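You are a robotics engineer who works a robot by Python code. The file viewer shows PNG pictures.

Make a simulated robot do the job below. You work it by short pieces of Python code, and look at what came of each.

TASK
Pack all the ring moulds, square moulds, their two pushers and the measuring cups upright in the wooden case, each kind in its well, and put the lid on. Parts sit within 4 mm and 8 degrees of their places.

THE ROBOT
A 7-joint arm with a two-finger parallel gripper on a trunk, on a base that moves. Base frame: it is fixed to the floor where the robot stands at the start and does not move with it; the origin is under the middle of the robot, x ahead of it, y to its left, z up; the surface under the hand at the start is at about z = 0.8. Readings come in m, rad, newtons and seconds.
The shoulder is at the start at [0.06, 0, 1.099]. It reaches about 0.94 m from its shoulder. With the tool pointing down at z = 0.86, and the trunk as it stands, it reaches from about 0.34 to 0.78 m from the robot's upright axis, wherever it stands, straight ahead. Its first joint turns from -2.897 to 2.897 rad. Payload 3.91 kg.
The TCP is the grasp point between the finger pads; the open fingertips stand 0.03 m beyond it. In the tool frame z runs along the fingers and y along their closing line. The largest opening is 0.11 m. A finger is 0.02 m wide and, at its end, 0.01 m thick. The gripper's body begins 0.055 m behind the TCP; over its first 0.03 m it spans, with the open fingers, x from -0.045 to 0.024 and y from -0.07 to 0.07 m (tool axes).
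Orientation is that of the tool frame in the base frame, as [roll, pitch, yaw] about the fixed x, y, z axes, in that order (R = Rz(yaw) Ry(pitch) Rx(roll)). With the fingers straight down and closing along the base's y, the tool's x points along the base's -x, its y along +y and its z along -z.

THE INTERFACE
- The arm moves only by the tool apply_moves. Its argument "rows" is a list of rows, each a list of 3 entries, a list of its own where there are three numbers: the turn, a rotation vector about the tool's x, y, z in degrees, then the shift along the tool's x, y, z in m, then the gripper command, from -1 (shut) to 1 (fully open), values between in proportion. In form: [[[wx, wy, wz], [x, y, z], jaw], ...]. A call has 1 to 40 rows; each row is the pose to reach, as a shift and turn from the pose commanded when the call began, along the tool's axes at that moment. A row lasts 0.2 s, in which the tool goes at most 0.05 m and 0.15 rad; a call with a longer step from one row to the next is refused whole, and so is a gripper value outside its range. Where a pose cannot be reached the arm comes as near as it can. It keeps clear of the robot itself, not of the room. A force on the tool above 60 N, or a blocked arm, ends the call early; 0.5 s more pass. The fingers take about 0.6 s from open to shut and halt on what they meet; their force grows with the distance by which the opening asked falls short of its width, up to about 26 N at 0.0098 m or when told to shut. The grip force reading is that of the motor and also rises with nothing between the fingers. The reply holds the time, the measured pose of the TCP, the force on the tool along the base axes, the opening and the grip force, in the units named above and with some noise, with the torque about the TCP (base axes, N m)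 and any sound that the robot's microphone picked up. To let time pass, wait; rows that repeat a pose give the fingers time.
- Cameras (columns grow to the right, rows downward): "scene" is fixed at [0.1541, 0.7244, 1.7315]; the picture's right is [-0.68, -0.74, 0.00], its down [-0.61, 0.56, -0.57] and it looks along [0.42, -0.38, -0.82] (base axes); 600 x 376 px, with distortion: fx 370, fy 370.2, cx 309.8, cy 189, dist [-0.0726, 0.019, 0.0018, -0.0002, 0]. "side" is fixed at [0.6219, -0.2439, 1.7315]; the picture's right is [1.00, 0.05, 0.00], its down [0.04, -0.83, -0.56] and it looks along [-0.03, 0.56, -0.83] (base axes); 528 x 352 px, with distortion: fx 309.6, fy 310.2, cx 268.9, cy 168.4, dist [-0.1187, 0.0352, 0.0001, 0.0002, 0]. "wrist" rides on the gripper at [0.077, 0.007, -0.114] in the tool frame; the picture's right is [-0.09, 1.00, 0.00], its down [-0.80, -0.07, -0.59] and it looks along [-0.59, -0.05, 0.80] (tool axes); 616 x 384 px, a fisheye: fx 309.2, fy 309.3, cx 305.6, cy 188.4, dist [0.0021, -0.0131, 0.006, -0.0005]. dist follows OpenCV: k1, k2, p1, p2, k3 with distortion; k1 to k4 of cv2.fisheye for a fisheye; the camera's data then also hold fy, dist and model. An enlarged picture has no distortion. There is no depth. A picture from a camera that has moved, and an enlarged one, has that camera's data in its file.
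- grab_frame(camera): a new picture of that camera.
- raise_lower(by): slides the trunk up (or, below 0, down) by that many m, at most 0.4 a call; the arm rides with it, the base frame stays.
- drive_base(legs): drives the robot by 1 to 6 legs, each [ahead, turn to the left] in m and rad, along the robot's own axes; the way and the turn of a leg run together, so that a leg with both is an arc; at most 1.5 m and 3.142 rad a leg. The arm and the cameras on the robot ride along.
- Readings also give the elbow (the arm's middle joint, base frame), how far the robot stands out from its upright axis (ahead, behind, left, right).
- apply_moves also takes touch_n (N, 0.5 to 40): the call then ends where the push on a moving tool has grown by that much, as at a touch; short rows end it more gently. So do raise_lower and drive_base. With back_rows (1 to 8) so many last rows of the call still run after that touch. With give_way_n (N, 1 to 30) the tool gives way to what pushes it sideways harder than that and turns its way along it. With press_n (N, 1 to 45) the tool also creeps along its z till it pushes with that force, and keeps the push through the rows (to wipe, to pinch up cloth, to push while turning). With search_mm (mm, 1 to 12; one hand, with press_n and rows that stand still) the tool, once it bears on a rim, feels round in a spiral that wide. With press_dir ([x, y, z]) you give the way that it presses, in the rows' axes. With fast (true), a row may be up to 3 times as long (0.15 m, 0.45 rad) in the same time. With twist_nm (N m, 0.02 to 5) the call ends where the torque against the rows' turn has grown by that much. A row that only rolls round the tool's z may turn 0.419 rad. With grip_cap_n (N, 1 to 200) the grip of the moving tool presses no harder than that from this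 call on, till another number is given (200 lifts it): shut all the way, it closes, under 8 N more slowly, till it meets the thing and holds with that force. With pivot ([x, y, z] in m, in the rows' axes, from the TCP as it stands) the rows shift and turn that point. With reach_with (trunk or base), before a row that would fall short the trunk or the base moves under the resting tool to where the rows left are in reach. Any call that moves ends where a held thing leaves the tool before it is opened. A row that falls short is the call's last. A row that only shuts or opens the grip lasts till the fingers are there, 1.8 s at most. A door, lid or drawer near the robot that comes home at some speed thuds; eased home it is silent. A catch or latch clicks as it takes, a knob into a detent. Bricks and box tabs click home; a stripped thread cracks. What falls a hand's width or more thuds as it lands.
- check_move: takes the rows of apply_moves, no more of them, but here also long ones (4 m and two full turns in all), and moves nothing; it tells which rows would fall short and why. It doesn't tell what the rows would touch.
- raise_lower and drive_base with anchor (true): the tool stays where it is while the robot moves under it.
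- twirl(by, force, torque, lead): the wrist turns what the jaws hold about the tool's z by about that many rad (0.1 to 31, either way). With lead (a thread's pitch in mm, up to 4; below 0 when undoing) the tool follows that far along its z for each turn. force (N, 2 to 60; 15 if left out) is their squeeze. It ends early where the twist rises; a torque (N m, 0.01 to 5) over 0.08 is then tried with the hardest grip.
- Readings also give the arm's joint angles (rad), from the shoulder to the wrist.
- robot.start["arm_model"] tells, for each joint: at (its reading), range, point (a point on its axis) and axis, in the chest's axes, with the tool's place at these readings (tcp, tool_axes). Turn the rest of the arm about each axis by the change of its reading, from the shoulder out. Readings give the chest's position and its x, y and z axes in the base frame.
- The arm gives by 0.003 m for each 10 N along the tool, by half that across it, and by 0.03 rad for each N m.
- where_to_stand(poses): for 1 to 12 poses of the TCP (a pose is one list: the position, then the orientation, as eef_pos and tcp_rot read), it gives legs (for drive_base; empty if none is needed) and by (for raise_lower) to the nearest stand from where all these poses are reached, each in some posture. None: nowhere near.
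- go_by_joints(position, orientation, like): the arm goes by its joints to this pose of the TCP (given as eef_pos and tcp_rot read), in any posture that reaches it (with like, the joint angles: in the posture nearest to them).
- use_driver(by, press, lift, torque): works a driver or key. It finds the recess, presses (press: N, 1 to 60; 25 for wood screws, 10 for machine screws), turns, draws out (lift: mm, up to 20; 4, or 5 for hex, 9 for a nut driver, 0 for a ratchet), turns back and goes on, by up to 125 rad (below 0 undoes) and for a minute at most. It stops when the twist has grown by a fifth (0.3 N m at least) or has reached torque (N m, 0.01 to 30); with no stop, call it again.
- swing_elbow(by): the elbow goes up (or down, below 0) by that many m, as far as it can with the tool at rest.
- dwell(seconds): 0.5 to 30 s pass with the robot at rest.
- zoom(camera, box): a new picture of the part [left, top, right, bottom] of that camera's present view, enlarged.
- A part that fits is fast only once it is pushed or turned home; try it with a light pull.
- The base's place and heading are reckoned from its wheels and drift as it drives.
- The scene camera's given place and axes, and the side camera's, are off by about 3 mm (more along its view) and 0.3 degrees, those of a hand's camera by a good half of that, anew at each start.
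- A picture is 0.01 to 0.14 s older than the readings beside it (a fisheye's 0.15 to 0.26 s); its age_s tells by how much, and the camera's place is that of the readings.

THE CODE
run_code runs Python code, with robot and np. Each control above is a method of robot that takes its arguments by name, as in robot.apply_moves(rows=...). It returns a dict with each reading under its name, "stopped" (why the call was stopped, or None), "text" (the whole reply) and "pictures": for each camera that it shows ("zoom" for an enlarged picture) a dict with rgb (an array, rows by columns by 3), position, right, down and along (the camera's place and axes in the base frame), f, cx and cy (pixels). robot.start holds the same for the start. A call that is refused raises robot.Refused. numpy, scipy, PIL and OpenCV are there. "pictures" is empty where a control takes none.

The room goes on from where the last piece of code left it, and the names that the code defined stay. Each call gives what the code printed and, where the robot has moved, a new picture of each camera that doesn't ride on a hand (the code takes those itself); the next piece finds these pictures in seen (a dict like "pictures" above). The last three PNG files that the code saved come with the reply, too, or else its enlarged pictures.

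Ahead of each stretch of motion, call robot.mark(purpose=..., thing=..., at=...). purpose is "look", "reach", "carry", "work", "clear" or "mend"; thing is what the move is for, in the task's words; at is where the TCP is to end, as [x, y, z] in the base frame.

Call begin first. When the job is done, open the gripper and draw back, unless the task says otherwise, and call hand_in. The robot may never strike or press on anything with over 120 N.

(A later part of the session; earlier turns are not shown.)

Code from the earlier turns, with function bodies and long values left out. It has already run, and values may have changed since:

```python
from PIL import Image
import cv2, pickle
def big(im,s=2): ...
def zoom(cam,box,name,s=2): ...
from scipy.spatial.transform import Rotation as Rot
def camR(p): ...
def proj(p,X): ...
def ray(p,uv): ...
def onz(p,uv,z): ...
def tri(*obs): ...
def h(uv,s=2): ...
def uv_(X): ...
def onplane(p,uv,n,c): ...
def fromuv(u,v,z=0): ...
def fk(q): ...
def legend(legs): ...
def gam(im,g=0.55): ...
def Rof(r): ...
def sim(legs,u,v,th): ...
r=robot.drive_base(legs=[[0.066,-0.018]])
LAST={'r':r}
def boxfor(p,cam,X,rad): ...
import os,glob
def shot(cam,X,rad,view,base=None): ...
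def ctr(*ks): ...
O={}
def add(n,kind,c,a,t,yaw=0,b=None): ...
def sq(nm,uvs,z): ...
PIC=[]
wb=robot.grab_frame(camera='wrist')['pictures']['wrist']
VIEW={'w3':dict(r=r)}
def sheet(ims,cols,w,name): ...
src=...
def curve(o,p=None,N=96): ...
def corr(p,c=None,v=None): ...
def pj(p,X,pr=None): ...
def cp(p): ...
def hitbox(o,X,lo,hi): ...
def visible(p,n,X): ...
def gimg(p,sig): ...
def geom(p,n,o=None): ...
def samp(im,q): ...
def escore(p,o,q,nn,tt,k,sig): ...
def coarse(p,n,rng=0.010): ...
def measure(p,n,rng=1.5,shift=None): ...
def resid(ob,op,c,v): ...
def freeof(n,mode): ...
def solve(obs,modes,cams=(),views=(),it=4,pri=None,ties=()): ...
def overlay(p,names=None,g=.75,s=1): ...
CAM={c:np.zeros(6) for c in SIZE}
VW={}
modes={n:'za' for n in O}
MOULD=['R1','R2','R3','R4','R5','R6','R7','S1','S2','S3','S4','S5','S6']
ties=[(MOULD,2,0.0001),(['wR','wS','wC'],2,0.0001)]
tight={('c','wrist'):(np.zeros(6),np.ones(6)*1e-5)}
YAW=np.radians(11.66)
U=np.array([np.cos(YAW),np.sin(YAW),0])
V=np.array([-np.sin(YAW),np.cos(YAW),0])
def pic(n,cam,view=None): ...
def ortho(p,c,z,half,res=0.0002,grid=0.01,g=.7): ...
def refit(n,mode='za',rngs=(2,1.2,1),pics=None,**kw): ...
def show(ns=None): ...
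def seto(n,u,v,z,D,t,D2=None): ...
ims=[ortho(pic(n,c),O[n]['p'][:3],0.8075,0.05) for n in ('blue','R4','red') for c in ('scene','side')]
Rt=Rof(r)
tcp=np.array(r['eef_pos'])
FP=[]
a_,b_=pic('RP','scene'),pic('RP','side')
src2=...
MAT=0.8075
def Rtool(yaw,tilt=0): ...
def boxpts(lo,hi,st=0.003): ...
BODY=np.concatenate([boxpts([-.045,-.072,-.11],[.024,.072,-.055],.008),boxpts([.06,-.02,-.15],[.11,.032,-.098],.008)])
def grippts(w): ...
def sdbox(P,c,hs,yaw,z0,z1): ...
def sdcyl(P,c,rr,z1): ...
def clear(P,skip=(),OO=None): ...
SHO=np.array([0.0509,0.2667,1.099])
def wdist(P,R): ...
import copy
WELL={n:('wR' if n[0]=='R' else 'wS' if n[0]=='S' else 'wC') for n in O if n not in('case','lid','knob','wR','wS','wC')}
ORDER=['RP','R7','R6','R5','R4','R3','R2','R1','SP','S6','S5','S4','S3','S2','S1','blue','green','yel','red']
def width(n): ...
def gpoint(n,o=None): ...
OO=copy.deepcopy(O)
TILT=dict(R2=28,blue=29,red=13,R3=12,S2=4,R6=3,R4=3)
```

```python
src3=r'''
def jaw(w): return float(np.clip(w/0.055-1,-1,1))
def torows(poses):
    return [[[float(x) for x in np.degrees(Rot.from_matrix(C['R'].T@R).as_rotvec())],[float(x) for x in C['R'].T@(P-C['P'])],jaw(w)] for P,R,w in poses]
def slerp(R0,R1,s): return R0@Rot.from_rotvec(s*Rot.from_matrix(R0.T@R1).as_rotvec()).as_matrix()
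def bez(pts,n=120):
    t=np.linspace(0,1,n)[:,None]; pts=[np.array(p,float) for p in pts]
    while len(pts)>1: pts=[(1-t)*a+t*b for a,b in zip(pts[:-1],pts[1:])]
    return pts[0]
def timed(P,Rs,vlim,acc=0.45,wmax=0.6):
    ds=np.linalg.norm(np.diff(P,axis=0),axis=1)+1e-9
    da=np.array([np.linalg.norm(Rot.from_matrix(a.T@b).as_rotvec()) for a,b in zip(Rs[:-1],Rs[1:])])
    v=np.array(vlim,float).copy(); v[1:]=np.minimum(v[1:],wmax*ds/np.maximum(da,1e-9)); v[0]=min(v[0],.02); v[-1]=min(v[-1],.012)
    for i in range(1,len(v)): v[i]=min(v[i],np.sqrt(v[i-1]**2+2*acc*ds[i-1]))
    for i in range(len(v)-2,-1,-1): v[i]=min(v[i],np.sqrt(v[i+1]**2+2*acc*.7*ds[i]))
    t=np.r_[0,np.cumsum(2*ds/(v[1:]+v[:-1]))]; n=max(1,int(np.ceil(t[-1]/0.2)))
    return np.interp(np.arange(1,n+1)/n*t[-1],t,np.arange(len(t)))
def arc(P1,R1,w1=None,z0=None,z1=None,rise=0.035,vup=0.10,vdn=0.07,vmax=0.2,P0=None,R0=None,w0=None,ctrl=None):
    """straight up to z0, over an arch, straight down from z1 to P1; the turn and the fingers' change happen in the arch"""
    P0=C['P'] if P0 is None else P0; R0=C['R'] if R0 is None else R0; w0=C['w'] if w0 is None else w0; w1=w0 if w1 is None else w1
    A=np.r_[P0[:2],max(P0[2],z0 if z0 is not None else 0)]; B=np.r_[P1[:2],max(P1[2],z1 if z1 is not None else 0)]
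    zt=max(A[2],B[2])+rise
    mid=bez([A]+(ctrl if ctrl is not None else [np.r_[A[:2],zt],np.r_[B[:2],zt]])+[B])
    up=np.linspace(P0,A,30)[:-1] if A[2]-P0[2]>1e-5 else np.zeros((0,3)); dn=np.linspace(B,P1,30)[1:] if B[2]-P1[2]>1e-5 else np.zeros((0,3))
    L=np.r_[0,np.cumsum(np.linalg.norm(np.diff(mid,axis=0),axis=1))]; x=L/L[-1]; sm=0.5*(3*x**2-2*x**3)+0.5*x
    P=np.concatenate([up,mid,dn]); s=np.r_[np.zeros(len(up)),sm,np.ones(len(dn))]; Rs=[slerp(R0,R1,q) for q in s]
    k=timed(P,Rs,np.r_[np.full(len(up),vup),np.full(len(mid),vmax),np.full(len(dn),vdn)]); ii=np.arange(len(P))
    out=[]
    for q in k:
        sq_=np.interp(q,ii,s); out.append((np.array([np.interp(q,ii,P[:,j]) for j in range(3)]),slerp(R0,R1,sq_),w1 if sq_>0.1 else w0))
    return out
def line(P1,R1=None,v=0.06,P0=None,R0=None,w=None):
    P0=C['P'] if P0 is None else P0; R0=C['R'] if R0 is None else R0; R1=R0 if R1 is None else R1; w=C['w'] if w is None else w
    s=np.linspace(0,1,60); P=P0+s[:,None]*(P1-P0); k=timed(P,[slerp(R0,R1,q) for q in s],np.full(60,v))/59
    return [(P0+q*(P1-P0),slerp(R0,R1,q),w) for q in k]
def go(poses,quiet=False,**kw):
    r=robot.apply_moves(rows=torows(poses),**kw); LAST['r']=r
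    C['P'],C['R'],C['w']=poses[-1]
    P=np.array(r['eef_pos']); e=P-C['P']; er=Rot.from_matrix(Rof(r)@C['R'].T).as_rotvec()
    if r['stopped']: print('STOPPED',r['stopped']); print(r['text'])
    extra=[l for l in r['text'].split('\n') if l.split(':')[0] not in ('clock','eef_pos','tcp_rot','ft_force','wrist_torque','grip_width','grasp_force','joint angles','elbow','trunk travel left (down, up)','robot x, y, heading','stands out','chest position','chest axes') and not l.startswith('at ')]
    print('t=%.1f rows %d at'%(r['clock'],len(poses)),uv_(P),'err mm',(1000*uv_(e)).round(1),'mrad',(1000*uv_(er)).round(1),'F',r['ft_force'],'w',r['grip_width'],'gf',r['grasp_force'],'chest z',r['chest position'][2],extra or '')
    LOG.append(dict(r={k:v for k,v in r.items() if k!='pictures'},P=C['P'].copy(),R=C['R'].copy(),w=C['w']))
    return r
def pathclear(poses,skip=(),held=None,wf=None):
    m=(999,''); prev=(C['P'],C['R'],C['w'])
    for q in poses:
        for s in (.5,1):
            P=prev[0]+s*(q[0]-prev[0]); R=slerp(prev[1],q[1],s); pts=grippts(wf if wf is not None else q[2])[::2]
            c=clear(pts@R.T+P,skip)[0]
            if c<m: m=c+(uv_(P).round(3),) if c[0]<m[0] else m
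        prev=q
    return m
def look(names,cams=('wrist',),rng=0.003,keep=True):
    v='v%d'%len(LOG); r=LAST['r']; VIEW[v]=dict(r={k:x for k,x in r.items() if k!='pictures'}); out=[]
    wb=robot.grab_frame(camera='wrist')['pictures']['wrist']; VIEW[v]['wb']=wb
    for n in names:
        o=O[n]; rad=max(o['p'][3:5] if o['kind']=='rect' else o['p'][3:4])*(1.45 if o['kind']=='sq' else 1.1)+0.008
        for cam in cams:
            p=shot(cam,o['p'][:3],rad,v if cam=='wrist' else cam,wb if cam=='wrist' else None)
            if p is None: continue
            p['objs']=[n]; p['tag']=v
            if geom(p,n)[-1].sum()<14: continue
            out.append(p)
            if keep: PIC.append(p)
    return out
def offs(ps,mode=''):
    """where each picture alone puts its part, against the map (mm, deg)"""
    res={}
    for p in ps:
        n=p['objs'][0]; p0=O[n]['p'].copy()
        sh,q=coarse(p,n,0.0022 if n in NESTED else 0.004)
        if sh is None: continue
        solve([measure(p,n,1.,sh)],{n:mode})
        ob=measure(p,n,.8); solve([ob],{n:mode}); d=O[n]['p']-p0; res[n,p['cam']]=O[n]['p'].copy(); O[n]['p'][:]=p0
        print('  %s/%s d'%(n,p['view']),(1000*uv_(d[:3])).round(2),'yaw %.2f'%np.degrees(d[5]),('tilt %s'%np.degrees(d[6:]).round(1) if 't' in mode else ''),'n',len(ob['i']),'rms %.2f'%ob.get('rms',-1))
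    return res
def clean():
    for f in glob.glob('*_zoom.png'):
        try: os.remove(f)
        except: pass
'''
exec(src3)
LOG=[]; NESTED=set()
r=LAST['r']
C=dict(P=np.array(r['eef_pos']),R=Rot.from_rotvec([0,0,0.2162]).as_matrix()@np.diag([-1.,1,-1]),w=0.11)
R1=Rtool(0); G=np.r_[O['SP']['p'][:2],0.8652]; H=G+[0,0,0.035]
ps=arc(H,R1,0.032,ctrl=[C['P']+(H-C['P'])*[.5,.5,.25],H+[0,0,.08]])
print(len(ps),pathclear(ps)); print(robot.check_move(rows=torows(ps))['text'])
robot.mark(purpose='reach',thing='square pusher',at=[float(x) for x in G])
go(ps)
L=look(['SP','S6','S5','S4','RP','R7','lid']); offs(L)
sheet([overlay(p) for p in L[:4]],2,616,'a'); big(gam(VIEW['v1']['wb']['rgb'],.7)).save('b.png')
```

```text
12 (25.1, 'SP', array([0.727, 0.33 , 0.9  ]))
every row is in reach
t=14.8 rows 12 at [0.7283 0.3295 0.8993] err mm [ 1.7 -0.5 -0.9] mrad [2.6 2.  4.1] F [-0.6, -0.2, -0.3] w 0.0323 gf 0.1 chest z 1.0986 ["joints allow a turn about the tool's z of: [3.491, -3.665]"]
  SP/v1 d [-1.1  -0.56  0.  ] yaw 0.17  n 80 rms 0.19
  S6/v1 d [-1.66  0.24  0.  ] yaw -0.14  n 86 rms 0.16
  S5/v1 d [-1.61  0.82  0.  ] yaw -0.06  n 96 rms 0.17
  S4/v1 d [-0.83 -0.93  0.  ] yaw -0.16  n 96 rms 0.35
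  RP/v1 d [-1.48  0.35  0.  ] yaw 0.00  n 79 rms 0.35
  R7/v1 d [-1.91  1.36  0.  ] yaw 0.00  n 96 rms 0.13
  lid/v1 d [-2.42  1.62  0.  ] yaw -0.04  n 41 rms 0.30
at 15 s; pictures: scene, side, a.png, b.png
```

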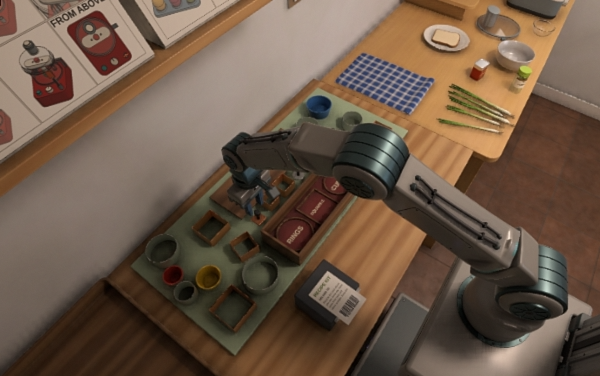

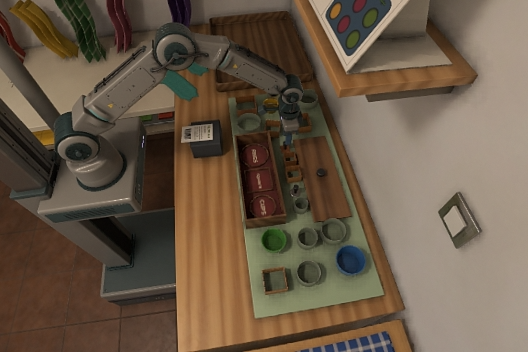

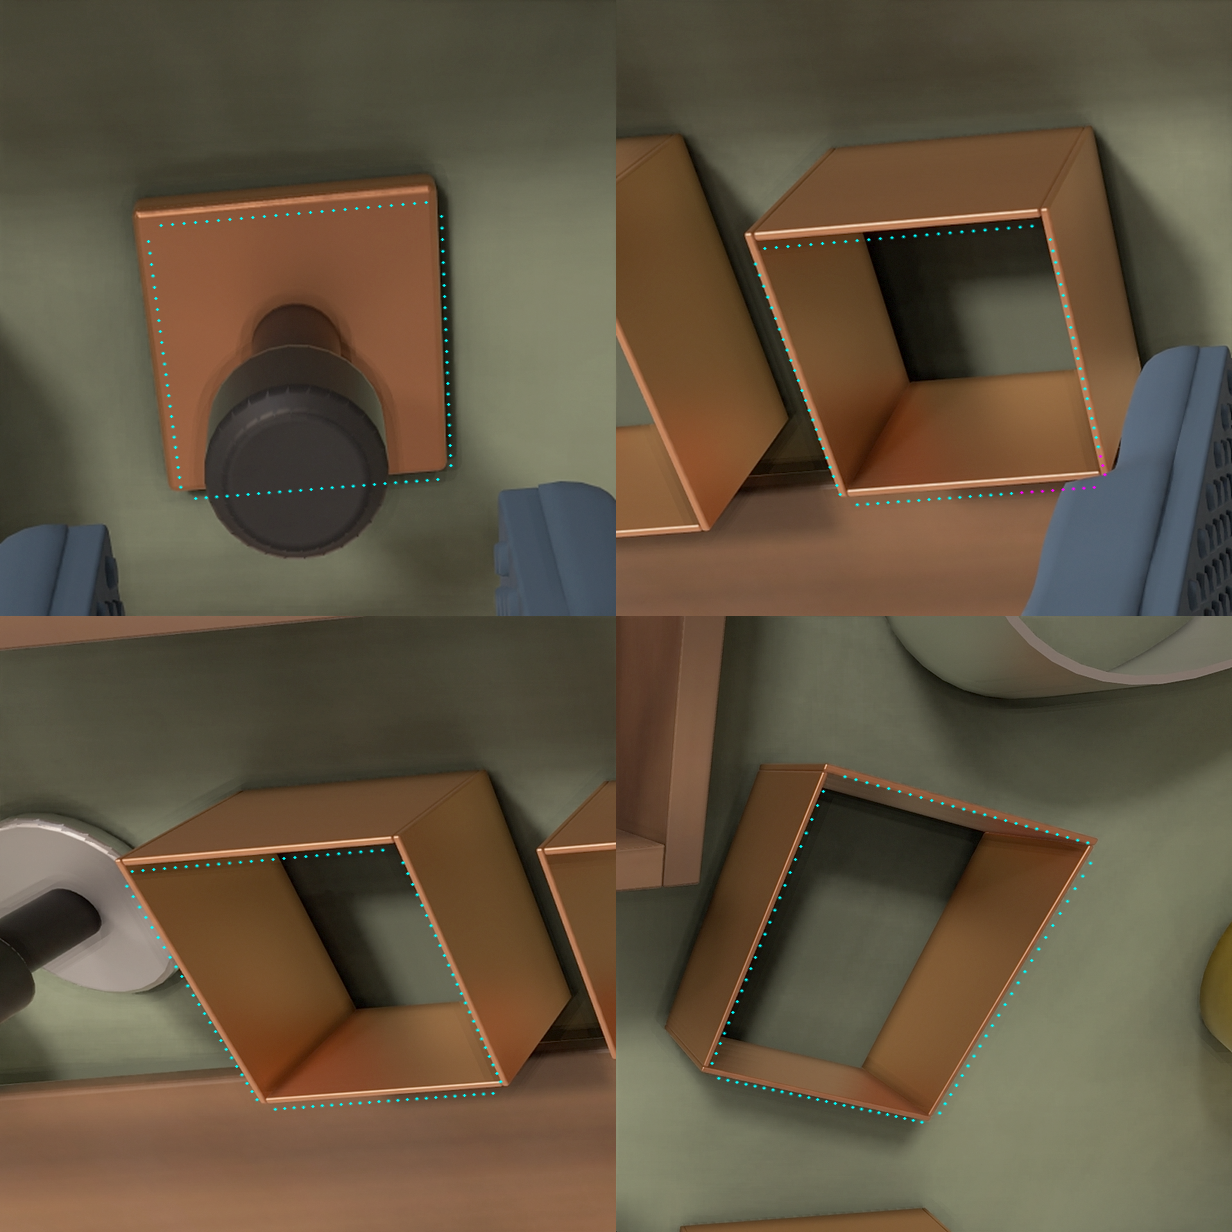

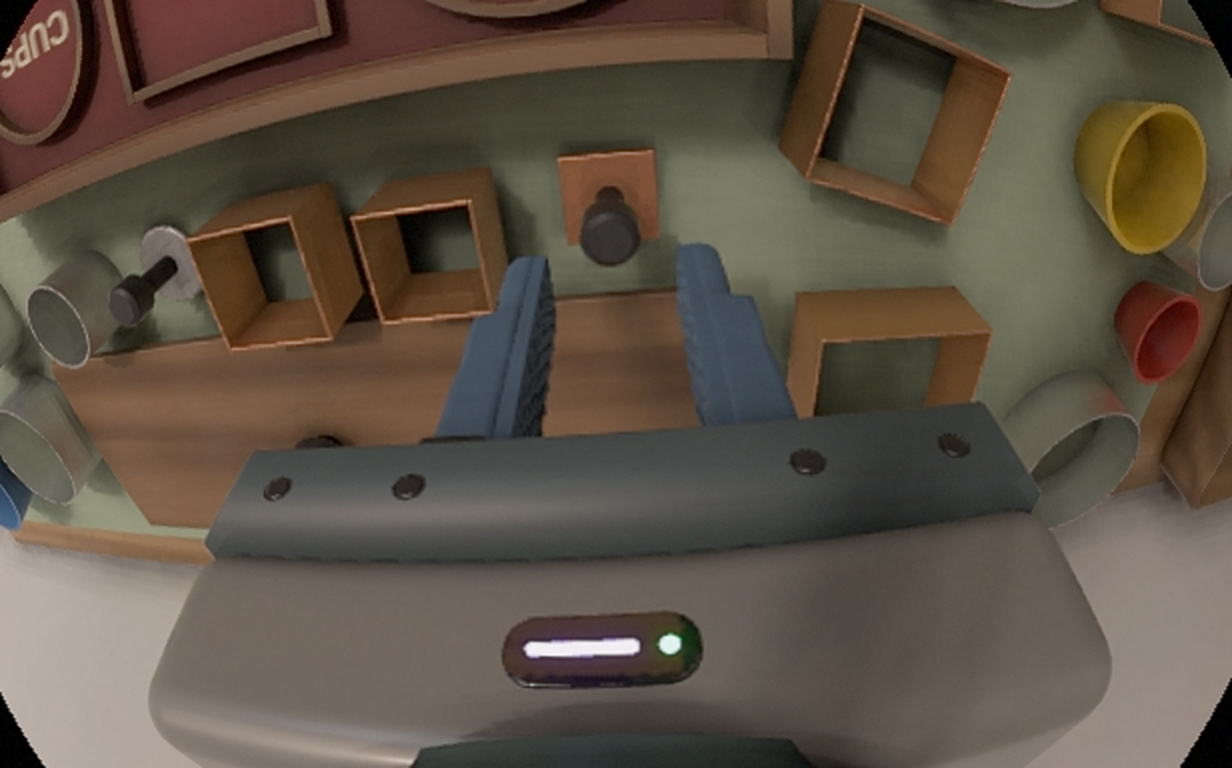

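```python
src=src.replace("        for names,f,sg in ties:","""        if ('c','wrist') in idx and not(pri and ('c','wrist') in pri):
            s=idx['c','wrist'][0]; c=CAM['wrist'].copy(); r0=fingres(c); J=np.array([(fingres(c+1e-5*e)-r0)/1e-5 for e in np.eye(6)]).T
            H[s:s+6,s:s+6]+=J.T@J; g[s:s+6]+=J.T@r0
        for names,f,sg in ties:""")
exec(src)
FOBS=[(FP[0],-1,1,(882,217)),(FP[0],-1,-1,(985,535)),(FP[1],1,1,(127,281)),(FP[1],1,-1,(90,598))]
def fingres(c):
    out=[]; r=VIEW['w3']['r']; Rt=Rof(r); tcp=np.array(r['eef_pos'])
    for p,s,sx,uv in FOBS:
        X=tcp+Rt@np.array([sx*.0097,s*.0553,.0298]); out.append((pj(p,X,corr(p,c,np.zeros(6)))[0]-np.array(h(uv)))/5.)
    return np.concatenate(out)
print(fingres(np.zeros(6)))
def rigid(ps):
    """first guess for a new view: coarse match per picture"""
    ob=[]
    for p in ps:
        n=p['objs'][0]; sh,q=coarse(p,n,0.0022 if n in NESTED else 0.004)
        if sh is not None: ob.append(measure(p,n,1.,sh))
    return ob
SOFT=('SP','RP','lid','knob')
def bundle(new=(),rngs=(1,.8),vs=None):
    ids={id(p) for p in new}
    for k,rng in enumerate(rngs):
        ob=[]
        for p in PIC:
            if k==0 and id(p) in ids: ob+=rigid([p])
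            elif k==0 and 'ob' in p: ob.append(p['ob'])
            elif id(p) in ids or 'ob' not in p or vs=='all': p['ob']=measure(p,p['objs'][0],rng); ob.append(p['ob'])
            else: ob.append(p['ob'])
        ob=[o for o in ob if o]
        for o in ob:
            if o['n'].split('_')[0] in SOFT: o['w']=0.1
        used={o['n'] for o in ob}
        md={n:O[n].get('mode','za') for n in used}
        mo=[n for n in used if n.split('_')[0] in MOULD and O[n].get('mode','za')=='za' and not O[n].get('packed')]
        sd=solve(ob,md,['scene','side','wrist'],sorted({o['p']['view'] for o in ob if o['p']['cam']=='wrist'}),ties=[(mo,2,.0001),(['wR','wS','wC'],2,.0001)],it=3)
    print('wrist cam',(CAM['wrist']*1000).round(2),'+-',(sd['c','wrist']*1000).round(2)); 
    print('views',{v:(1000*np.r_[uv_(x[:3]),uv_(x[3:])]).round(1).tolist() for v,x in list(VW.items())[-4:]})
    return ob
O['SP']['p'][:3]=fromuv(.7254,.329,.8110); O['SP']['p'][3]=.016
ob=bundle(L,rngs=(1,1,.8),vs='all'); show(); print(fingres(CAM['wrist'])); offs(L)
sheet([overlay(p) for p in PIC if p['objs'][0] in('SP','RP')],4,450,'a')
```

```text
[1.2149 0.3995 1.2419 0.7084 1.2307 0.8077 0.6572 0.4509]
wrist cam [0.38 0.7  0.23 2.59 0.93 1.56] +- [0.32 0.33 0.71 1.02 1.06 1.26]
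views {'v1': [0.3, 0.3, 0.5, 0.4, -0.4, 0.5], 'w3': [-0.3, -0.3, -0.5, -0.2, 0.7, -0.6]}
R1    [0.6049 0.4613 0.8414] D 92.6   
R2    [0.8641 0.5637 0.8414] D 84.6   
R3    [ 0.8105 -0.0275  0.8413] D 76.5   
R4    [ 0.7045 -0.1431  0.8414] D 68.4   
R5    [ 0.7257 -0.037   0.8414] D 60.3   
R6    [0.7276 0.6099 0.8414] D 52.3   
R7    [0.7301 0.0784 0.8414] D 44.2   
blue  [ 0.8338 -0.1301  0.8465] D 88.3   
green [ 0.6202 -0.0305  0.8425] D 76.3   
yel   [0.7057 0.5467 0.8384] D 64.3   
red   [0.7863 0.5969 0.8343] D 52.2   
S1    [0.605  0.5668 0.8413] D 80.6  yaw -0.10 
S2    [0.8062 0.4356 0.8413] D 72.5  yaw -0.09 
S3    [ 0.6036 -0.1479  0.8414] D 64.4  yaw -0.11 
S4    [0.6925 0.4247 0.8412] D 56.3  yaw -16.65 
S5    [0.7302 0.2042 0.8412] D 48.3  yaw -0.11 
S6    [0.7303 0.2697 0.8413] D 40.2  yaw -0.13 
SP    [0.7255 0.3301 0.8107] D 32.9  yaw 0.03 
RP    [0.7252 0.139  0.81  ] D 36.7   
case  [0.6063 0.2044 0.8685] D 128.7 x 346.3 yaw -0.11 
lid   [0.8253 0.1898 0.8181] D 128.4 x 345.3 yaw 0.11 
wR    [0.6065 0.3122 0.8219] D 104.4   
wC    [0.6062 0.0978 0.8218] D 86.8   
wS    [0.6063 0.2025 0.822 ] D 92.6  yaw -0.10 
knob  [0.8249 0.1898 0.841 ] D 24.1   
[-0.0462 -0.0708  0.0815  0.3536  0.2207  0.0468 -0.2379 -0.2018]
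  SP/v1 d [ 0.09 -0.03  0.  ] yaw 0.10  n 80 rms 0.08
  S6/v1 d [-0.04 -0.02  0.  ] yaw 0.01  n 83 rms 0.01
  S5/v1 d [0.04 0.04 0.  ] yaw 0.03  n 96 rms 0.01
  S4/v1 d [-0.01 -0.03  0.  ] yaw -0.03  n 96 rms 0.04
  RP/v1 d [ 0.67 -0.82  0.  ] yaw 0.00  n 71 rms 0.25
  R7/v1 d [-0.01  0.    0.  ] yaw 0.00  n 96 rms 0.00
  lid/v1 d [-0.54  0.41  0.  ] yaw 0.02  n 40 rms 0.31
at 15 s; pictures: a.png
```

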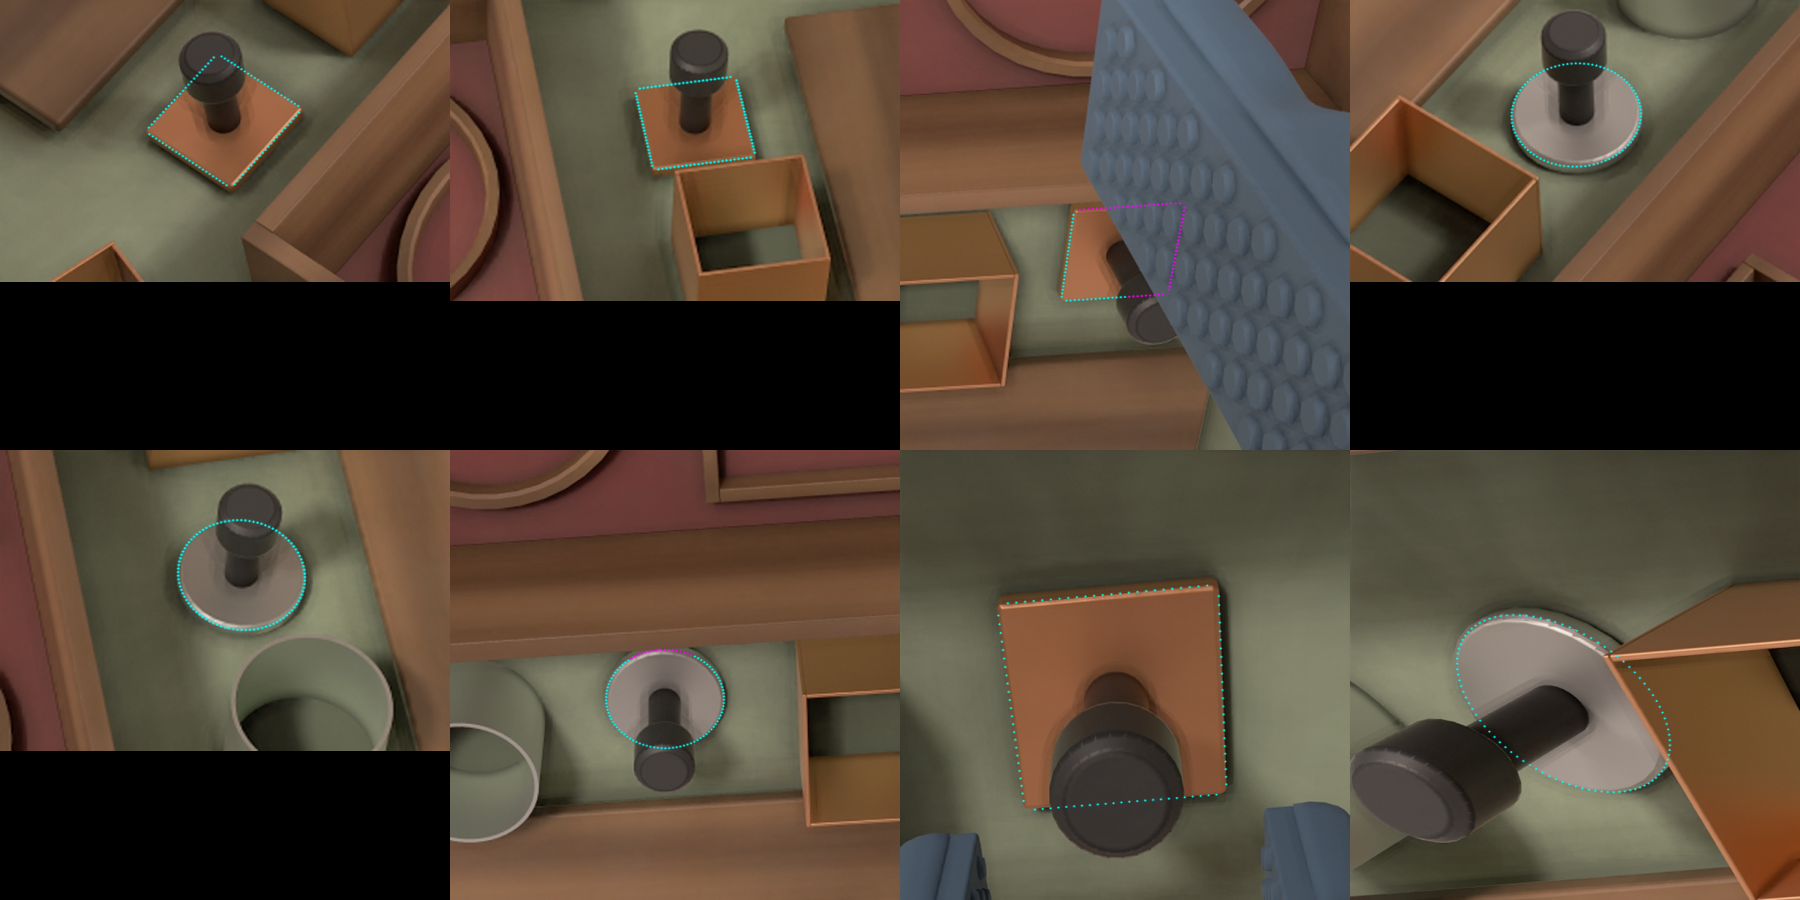

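```python
MAT=0.8062; FLOOR=0.8141
def bias(k=-1):
    l=LOG[k]; v=VW.get('v%d'%(len(LOG)+k+1),np.zeros(6)) if False else np.zeros(6)
    return np.array(l['r']['eef_pos'])-l['P'], Rot.from_matrix(Rof(l['r'])@l['R'].T).as_rotvec()
def cmd(P,R,b=None):
    b=bias() if b is None else b
    return P-b[0], Rot.from_rotvec(-b[1]).as_matrix()@R
def fl(x): return [round(float(q),4) for q in x]
def retire(n):
    k=n+'_m%d'%len(LOG); O[k]=copy.deepcopy(O[n]); O[k]['gone']=True
    for p in PIC:
        if p['objs'][0]==n:
            p['objs']=[k]
            if p.get('ob'): p['ob']['n']=k
HOLD={}
def toolpose(r=None):
    r=r or LAST['r']; return np.array(r['eef_pos']),Rof(r)
def objR(p): return Rot.from_rotvec([p[6],p[7],0]).as_matrix()@Rot.from_rotvec([0,0,p[5]]).as_matrix()
def setR(p,R):
    z=R[:,2]; ax=np.cross([0,0,1.],z); s=np.linalg.norm(ax); rv=ax/max(s,1e-12)*np.arctan2(s,z[2]); p[6:8]=rv[:2]
    Y=Rot.from_rotvec(-rv).as_matrix()@R; p[5]=np.arctan2(Y[1,0],Y[0,0])
def attach(n,p=None):
    P,R=toolpose(); p=O[n]['p'] if p is None else p; HOLD.update(n=n,P=R.T@(p[:3]-P),R=R.T@objR(p))
    print('  in hand',(1000*HOLD['P']).round(2))
def carried():
    P,R=toolpose(); p=O[HOLD['n']]['p']; p[:3]=P+R@HOLD['P']; setR(p,R@HOLD['R'])
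G=np.r_[O['SP']['p'][:2],0.864]; P,R=cmd(G,Rtool(-0.1))
ps=line(P,R,v=0.06); ps+=[(P,R,0.010)]
go(ps)
retire('SP'); L=look(['SP'],keep=False); res=offs(L); attach('SP',res['SP','wrist'])
L2=look(['S6','S5','S4']); offs(L2)
sheet([overlay(p) for p in L+L2],2,616,'a')
```

```text
t=16.4 rows 5 at [0.7247 0.3303 0.8632] err mm [ 0.9 -0.3 -1.7] mrad [ 1.  -1.  -0.1] F [0.4, 1.0, 0.7] w 0.0169 gf 16.7 chest z 1.0986 ["joints allow a turn about the tool's z of: [3.491, -3.665]"]
  SP/v2 d [0.48 0.79 0.  ] yaw 0.99  n 48 rms 0.05
  in hand [-1.1   0.67 52.55]
  S6/v2 d [ 0.19 -1.    0.  ] yaw -0.10  n 92 rms 0.09
  S5/v2 d [-0.05 -1.15  0.  ] yaw -0.03  n 96 rms 0.04
  S4/v2 d [0.84 0.19 0.  ] yaw -0.06  n 82 rms 0.20
at 16 s; pictures: scene, side, a.png
```

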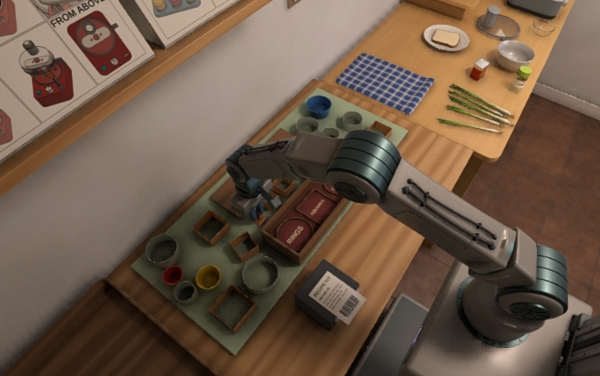

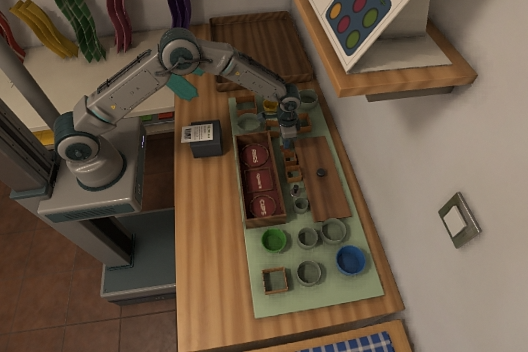

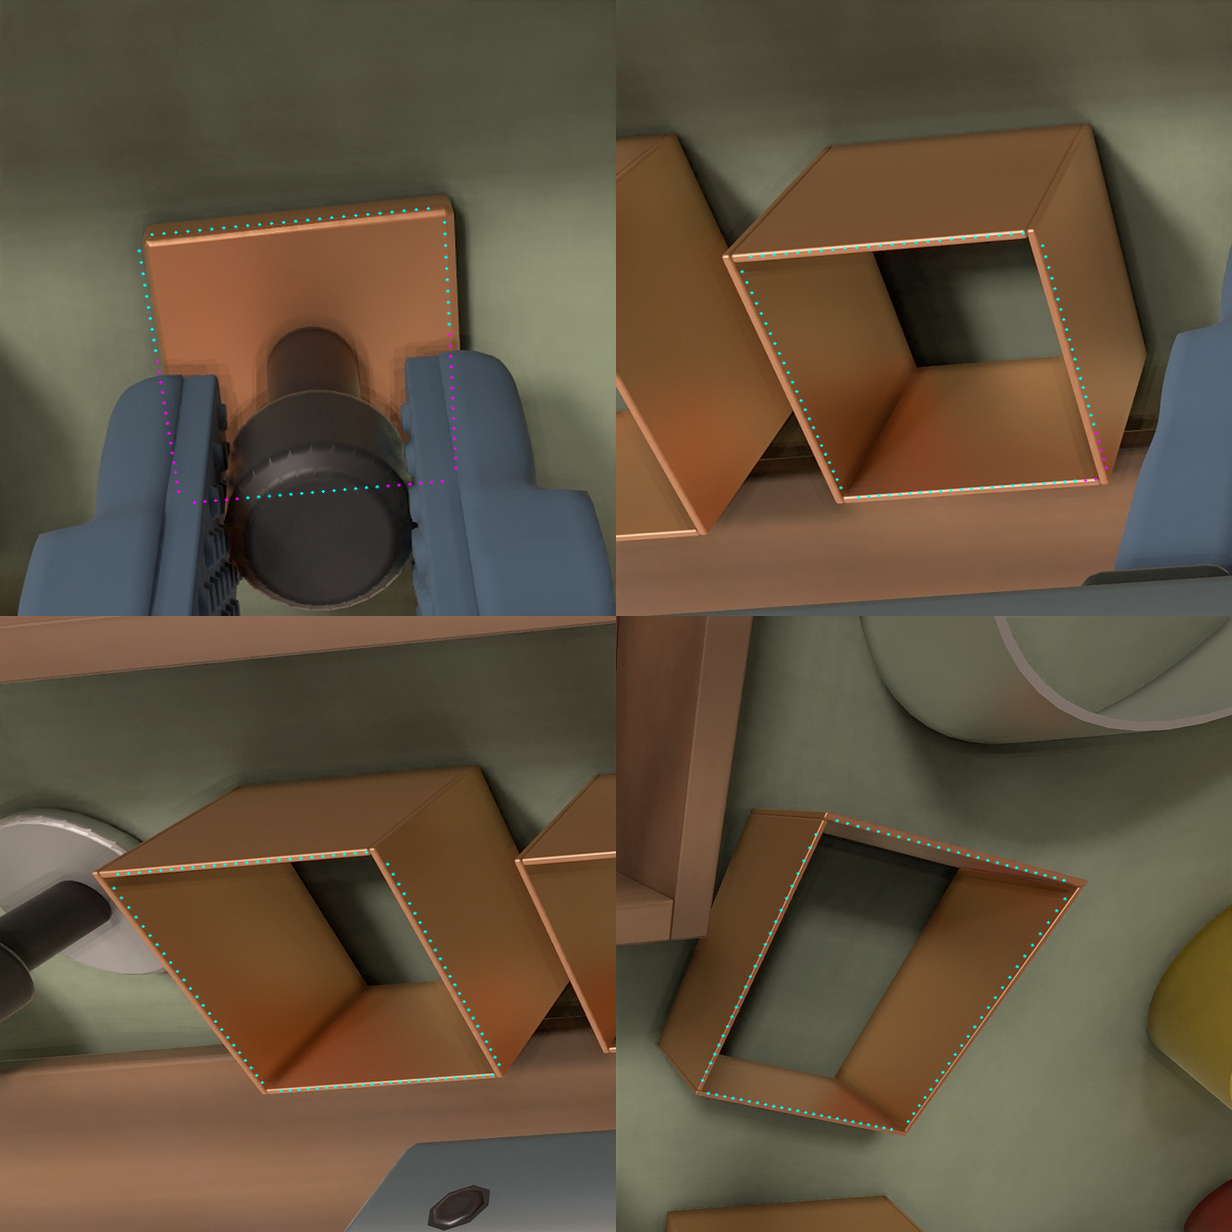

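```python
src=src.replace("sg=np.array([.0003]*3+[.001]*3)","sg=np.array([.0005]*3+[.0015]*3)"); exec(src)
def toolpose(k=None):
    k=len(LOG) if k is None else k; r=LOG[k-1]['r']; v=VW.get('v%d'%k,np.zeros(6))
    return np.array(r['eef_pos'])+v[:3], Rot.from_rotvec(v[3:]).as_matrix()@Rof(r)
def bias(k=None):
    k=len(LOG) if k is None else k; l=LOG[k-1]; P,R=toolpose(k)
    return P-l['P'], Rot.from_matrix(R@l['R'].T).as_rotvec()
def pb():
    b=bias(); print('  true err mm',(1000*uv_(b[0])).round(2),'mrad',(1000*uv_(b[1])).round(1))
ob=bundle(L2); show(['S6','S5','S4','wS']); offs(L2); pb(); print(1000*uv_(bias(1)[0]),1000*uv_(bias(1)[1]))
O['SP']['p'][:]=O['SP_m2']['p']
res=offs(L); attach('SP',res['SP','wrist'])
big(overlay(L[0]),2).save('a.png')
```

```text
wrist cam [0.52 0.48 0.23 1.24 0.25 0.59] +- [0.34 0.34 0.71 1.21 1.3  1.51]
views {'v1': [0.1, 0.0, 1.1, 1.8, -0.1, 0.1], 'w3': [-0.2, -0.2, -0.5, 1.1, 1.4, -0.9], 'v2': [0.1, 0.2, -0.7, -2.7, -0.8, 0.7]}
S6    [0.73   0.2696 0.8422] D 40.2  yaw -0.11 
S5    [0.7299 0.2042 0.8421] D 48.2  yaw -0.11 
S4    [0.6922 0.4243 0.8422] D 56.3  yaw -16.66 
wS    [0.6062 0.2025 0.823 ] D 92.5  yaw -0.10 
  S6/v2 d [ 0.01 -0.04  0.  ] yaw 0.01  n 90 rms 0.01
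  S5/v2 d [-0.01  0.03  0.  ] yaw 0.03  n 96 rms 0.03
  S4/v2 d [0.   0.02 0.  ] yaw -0.03  n 96 rms 0.05
  true err mm [ 1.05 -0.08 -2.36] mrad [-1.7 -1.8  0.6]
[ 1.7565 -0.4649  0.2489] [4.3446 1.8636 4.2221]
  SP/v2 d [0.38 1.26 0.  ] yaw 1.09  n 47 rms 0.04
  in hand [-0.5   0.86 50.91]
at 16 s; pictures: a.png
```

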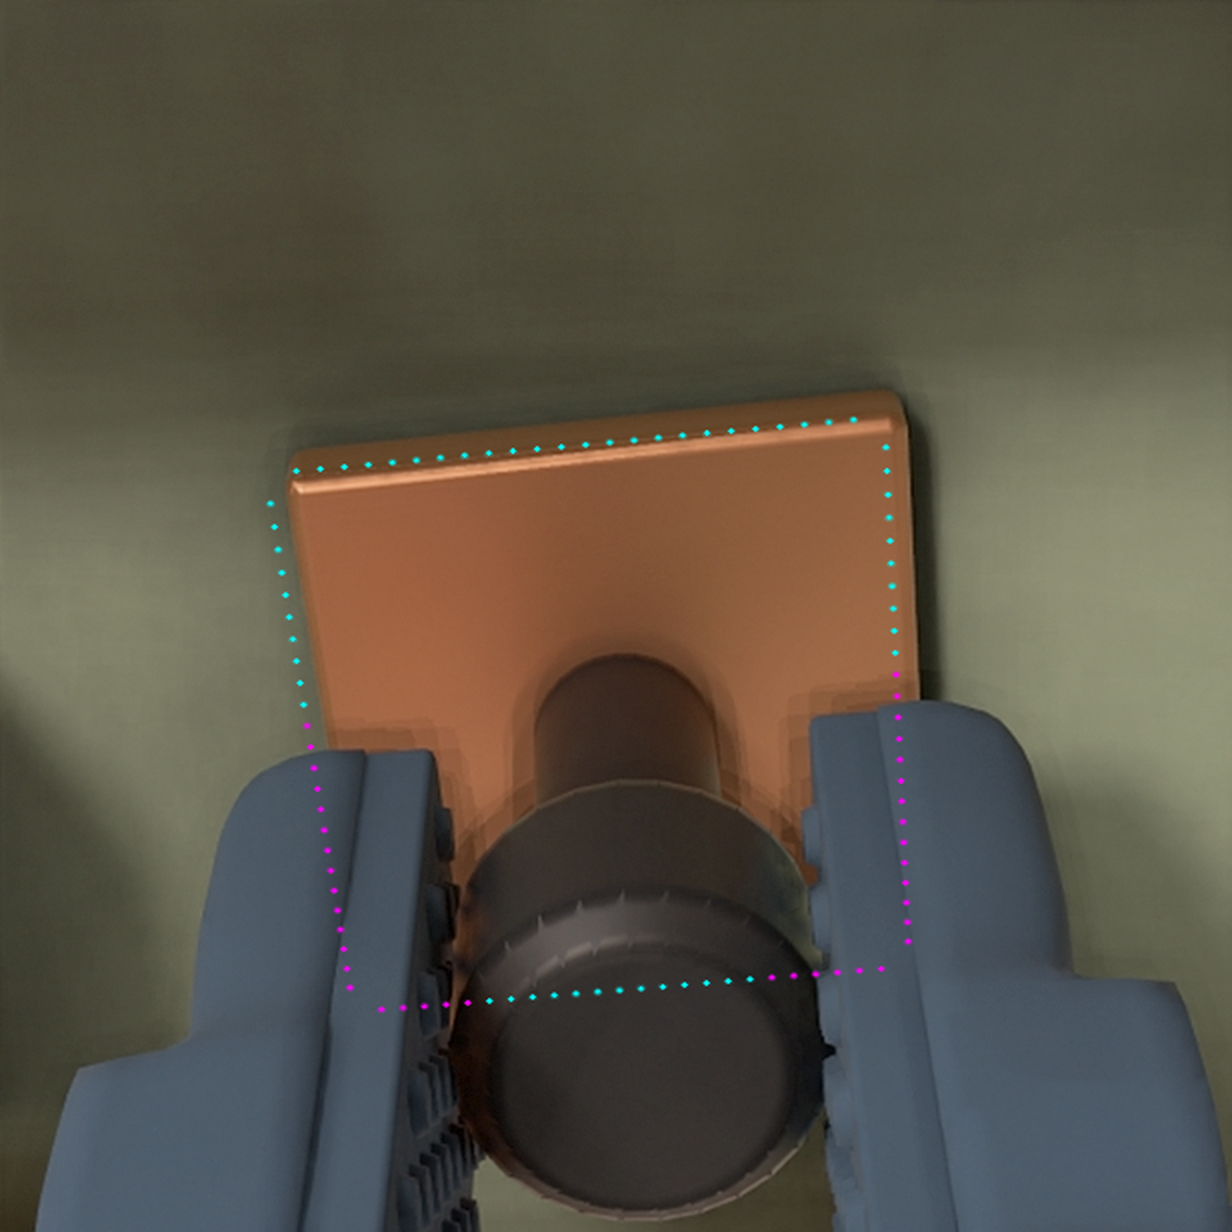

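```python
for v in ('w3','v1','v2'):
    r_=VIEW[v]['r']; Rt=Rof(r_)
    for p in [p for p in PIC if p['view']==v][::3][:3]+([VIEW[v]['wb']] if 'wb' in VIEW[v] else []):
        print(v,(1000*Rt.T@(p['position']-np.array(r_['eef_pos']))).round(2),Rot.from_matrix(Rt.T@camR(p).T).as_rotvec().round(4),p['age_s'])
p=robot.start['pictures']['wrist']; r_=robot.start; Rt=Rof(r_); print((1000*Rt.T@(p['position']-np.array(r_['eef_pos']))).round(2),Rot.from_matrix(Rt.T@camR(p).T).as_rotvec().round(4))
print(LOG[-1]['r']['text'])
for l in LOG:
    r_=l['r']; p,R,_=fk(r_['joint angles']); A=np.array(r_['chest axes']).T
    print('fk',(1000*uv_(A@p+np.array(r_['chest position'])-l['P'])).round(1),(1000*uv_(Rot.from_matrix(A@R@l['R'].T).as_rotvec())).round(1))
```

```text
w3 [  77.16    5.6  -114.79] [-0.4813 -0.5307  1.5961] 0.225
w3 [  77.16    5.6  -114.79] [-0.4813 -0.5307  1.5961] 0.225
w3 [  77.16    5.6  -114.79] [-0.4813 -0.5307  1.5961] 0.225
v1 [  77.38    6.63 -114.33] [-0.4815 -0.5286  1.5966] 0.24
v1 [  77.38    6.63 -114.33] [-0.4815 -0.5286  1.5966] 0.24
v1 [  77.38    6.63 -114.33] [-0.4815 -0.5286  1.5966] 0.24
v1 [  77.38    6.63 -114.33] [-0.4815 -0.5286  1.5966] 0.24
v2 [  76.71    6.17 -115.14] [-0.4847 -0.5255  1.5972] 0.225
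v2 [  76.71    6.17 -115.14] [-0.4847 -0.5255  1.5972] 0.225
[  76.8     8.19 -114.  ] [-0.4821 -0.5256  1.5946]
clock: 16.4
eef_pos: [0.643, 0.47, 0.8632]
tcp_rot: [-3.14, 0.003, -2.944]
ft_force: [0.4, 1.0, 0.7]
wrist_torque: [0.03, -0.03, 0.02]
grip_width: 0.0169
grasp_force: 16.7
joint angles: [-0.255, 1.005, -0.239, 1.309, 0.267, 0.855, -0.035]
elbow: [0.3599, 0.416, 1.2714]
joints allow a turn about the tool's z of: [3.491, -3.665]
trunk travel left (down, up): [-0.544, 0.066]
robot x, y, heading: [-0.0092, 0.2525, 0.216]
stands out: [0.728, 0.251, 0.267, 0.258]
chest position: [-0.0077, 0.2538, 1.0986]
chest axes: [[0.9768, 0.2141, -0.0001], [-0.2141, 0.9768, -0.0001], [0.0001, 0.0001, 1.0]]
fk [ 0.4 -1.8  0.2] [0.9 0.4 2.9]
fk [ 0.3 -0.2  0.3] [ 2.1 -1.6  1.4]
at 16 s; pictures: none, as the robot has not moved
```

```python
MP=np.array([.0770,.0069,-.1144]); MR=Rot.from_rotvec([-0.4824,-0.5276,1.5961]).as_matrix()
def viewtool(v,p):
    Rt=camR(p).T@MR.T; r=VIEW[v]['r']=dict(VIEW[v]['r']); r['eef_pos']=p['position']-Rt@MP; r['tcp_rot']=Rot.from_matrix(Rt).as_euler('xyz')
for v in ('w3','v1','v2'): viewtool(v,[p for p in PIC if p['view']==v][0])
src3=src3.replace("VIEW[v]['wb']=wb\n","VIEW[v]['wb']=wb; viewtool(v,wb)\n"); exec(src3)
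def toolpose(k=None):
    k=len(LOG) if k is None else k; v='v%d'%k; r=VIEW[v]['r'] if v in VIEW else LOG[k-1]['r']; v=VW.get(v,np.zeros(6))
    return np.array(r['eef_pos'])+v[:3], Rot.from_rotvec(v[3:]).as_matrix()@Rof(r)
ob=bundle(); show(['S6','S5','S4','wS']); print(fingres(CAM['wrist'])); pb(); print(1000*uv_(bias(1)[0]),1000*uv_(bias(1)[1]))
O['SP']['p'][:]=O['SP_m2']['p']
res=offs(L); attach('SP',res['SP','wrist'])
```

```text
wrist cam [-1.18  0.88 -0.07  1.22  0.1   0.64] +- [0.34 0.34 0.71 1.21 1.3  1.51]
views {'v1': [0.1, 0.0, 1.2, 1.8, -0.1, 0.2], 'w3': [-0.2, -0.2, -0.5, 1.1, 1.4, -0.9], 'v2': [0.2, 0.2, -0.7, -2.7, -0.8, 0.7]}
S6    [0.73   0.2678 0.8427] D 40.1  yaw -0.12 
S5    [0.7298 0.2025 0.8427] D 48.2  yaw -0.11 
S4    [0.6922 0.4225 0.8427] D 56.3  yaw -16.66 
wS    [0.6062 0.2008 0.8235] D 92.4  yaw -0.10 
[-0.1347 -0.1372 -0.0378  0.3164  0.1981  0.1293 -0.302  -0.1347]
  true err mm [ 1.37 -0.51 -1.62] mrad [ 1.2 -2.   0.4]
[ 1.3612 -0.9158  0.1902] [3.4483 1.9395 3.4342]
  SP/v2 d [0.38 1.27 0.  ] yaw 1.11  n 46 rms 0.03
  in hand [-0.17 -0.6  51.13]
at 16 s; pictures: none, as the robot has not moved
```

```python
def intool(p,uv,axis,val):
    q=cp(p); o,d=ray(q,uv); P,R=toolpose(int(p['view'][1:])); o=R.T@(o-P); d=R.T@d; return 1000*(o+d*(val-o[axis])/d[axis])
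for uv in [(432,752),(812,716)]: print(intool(L[0],h(uv),2,.0298))
for uv in [(450,1052),(826,1052),(640,1067)]: print('knob',intool(L[0],h(uv),2,.0145))
for uv in [(535,730),(716,725)]: print('stem',intool(L[0],h(uv),2,.051))
for uv in [(290,490),(906,422)]: print('plate',intool(L[0],h(uv),2,.0515))
```

```text
[ 9.6737 -9.3316 29.8   ]
[ 9.9296  9.2926 29.8   ]
knob [ 1.6321 -8.7603 14.5   ]
knob [ 0.0913  8.6854 14.5   ]
knob [ 0.0488 -0.0123 14.5   ]
stem [ 0.7125 -5.6343 51.    ]
stem [ 0.1229  4.4584 51.    ]
plate [ 15.3943 -17.2888  51.5   ]
plate [16.1899 15.6438 51.5   ]
at 16 s; pictures: none, as the robot has not moved
```

```python
def target(n,ztop,Rn,xy=None):
    Ro=Rn@HOLD['R']; z=Ro[:,2]; ax=np.cross(z,[0,0,1.]); R=Rot.from_rotvec(ax).as_matrix()@Rn
    if O[n]['kind']!='circ':
        Ro=R@HOLD['R']; d=(O['wS']['p'][5]-np.arctan2(Ro[1,0],Ro[0,0])+np.pi/4)%(np.pi/2)-np.pi/4; R=Rot.from_rotvec([0,0,d]).as_matrix()@R
    c=np.r_[O[WELL[n]]['p'][:2] if xy is None else xy,ztop]
    return c-R@HOLD['P'],R
MAT=O['S6']['p'][2]-0.035; FLOOR=MAT+0.008
ZT=O['SP']['p'][2]+0.008
P,R=target('SP',ZT,Rtool(0)); robot.mark(purpose='carry',thing='square pusher',at=fl(P))
B0=(np.array(fromuv(.0012,-.0006,-.001)),np.zeros(3))
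Ph,Rh=cmd(P+[0,0,.015],R,B0)
ps=arc(Ph,Rh,z0=C['P'][2]+0.055,z1=P[2]+0.05,rise=0.035)
print(len(ps),pathclear(ps,('SP',),wf=.017),[round(float(q[0][2]),3) for q in ps])
go(ps)
L2=look(['wS','wR','wC','case']); ob=bundle(L2); pb(); carried(); L=look(['SP'],('wrist','scene','side'),keep=False); res=offs(L); show(['wS','SP'])
sheet([overlay(p) for p in L+L2],3,520,'a')
```

```text
12 (23.8, 'S6', array([0.724, 0.331, 0.871])) [0.877, 0.896, 0.916, 0.935, 0.945, 0.947, 0.945, 0.937, 0.923, 0.909, 0.895, 0.887]
t=19.3 rows 12 at [0.6051 0.2027 0.8879] err mm [0.4 0.6 0.6] mrad [-4.3 -0.9 -0. ] F [0.0, 1.1, -0.3] w 0.0169 gf 17.0 chest z 1.0989 ["joints allow a turn about the tool's z of: [4.014, -3.84]"]
wrist cam [-1.21  0.82 -0.08  0.81  0.25  1.07] +- [0.33 0.34 0.71 1.12 1.23 1.45]
views {'v1': [0.0, 0.1, 1.1, 1.6, -0.0, -0.0], 'w3': [-0.3, -0.0, -0.6, 0.8, 1.7, -1.1], 'v2': [0.1, 0.3, -0.7, -2.8, -0.7, 0.5], 'v3': [0.2, -0.4, 0.2, 0.8, -0.7, 0.5]}
  true err mm [ 0.14 -0.91 -0.17] mrad [-1.9  2.4 -1.5]
  SP/v3 d [0.03 0.08 0.  ] yaw -0.10  n 48 rms 0.04
  SP/scene d [-0.15 -0.05  0.  ] yaw 0.40  n 85 rms 0.18
  SP/side d [ 0.06 -0.03  0.  ] yaw -0.52  n 77 rms 0.05
wS    [0.6062 0.201  0.8234] D 92.4  yaw -0.14 
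SP    [0.605  0.2004 0.836 ] D 32.9  yaw -0.19 tilt [-0.1  0.1]
at 19 s; pictures: scene, side, a.png
```

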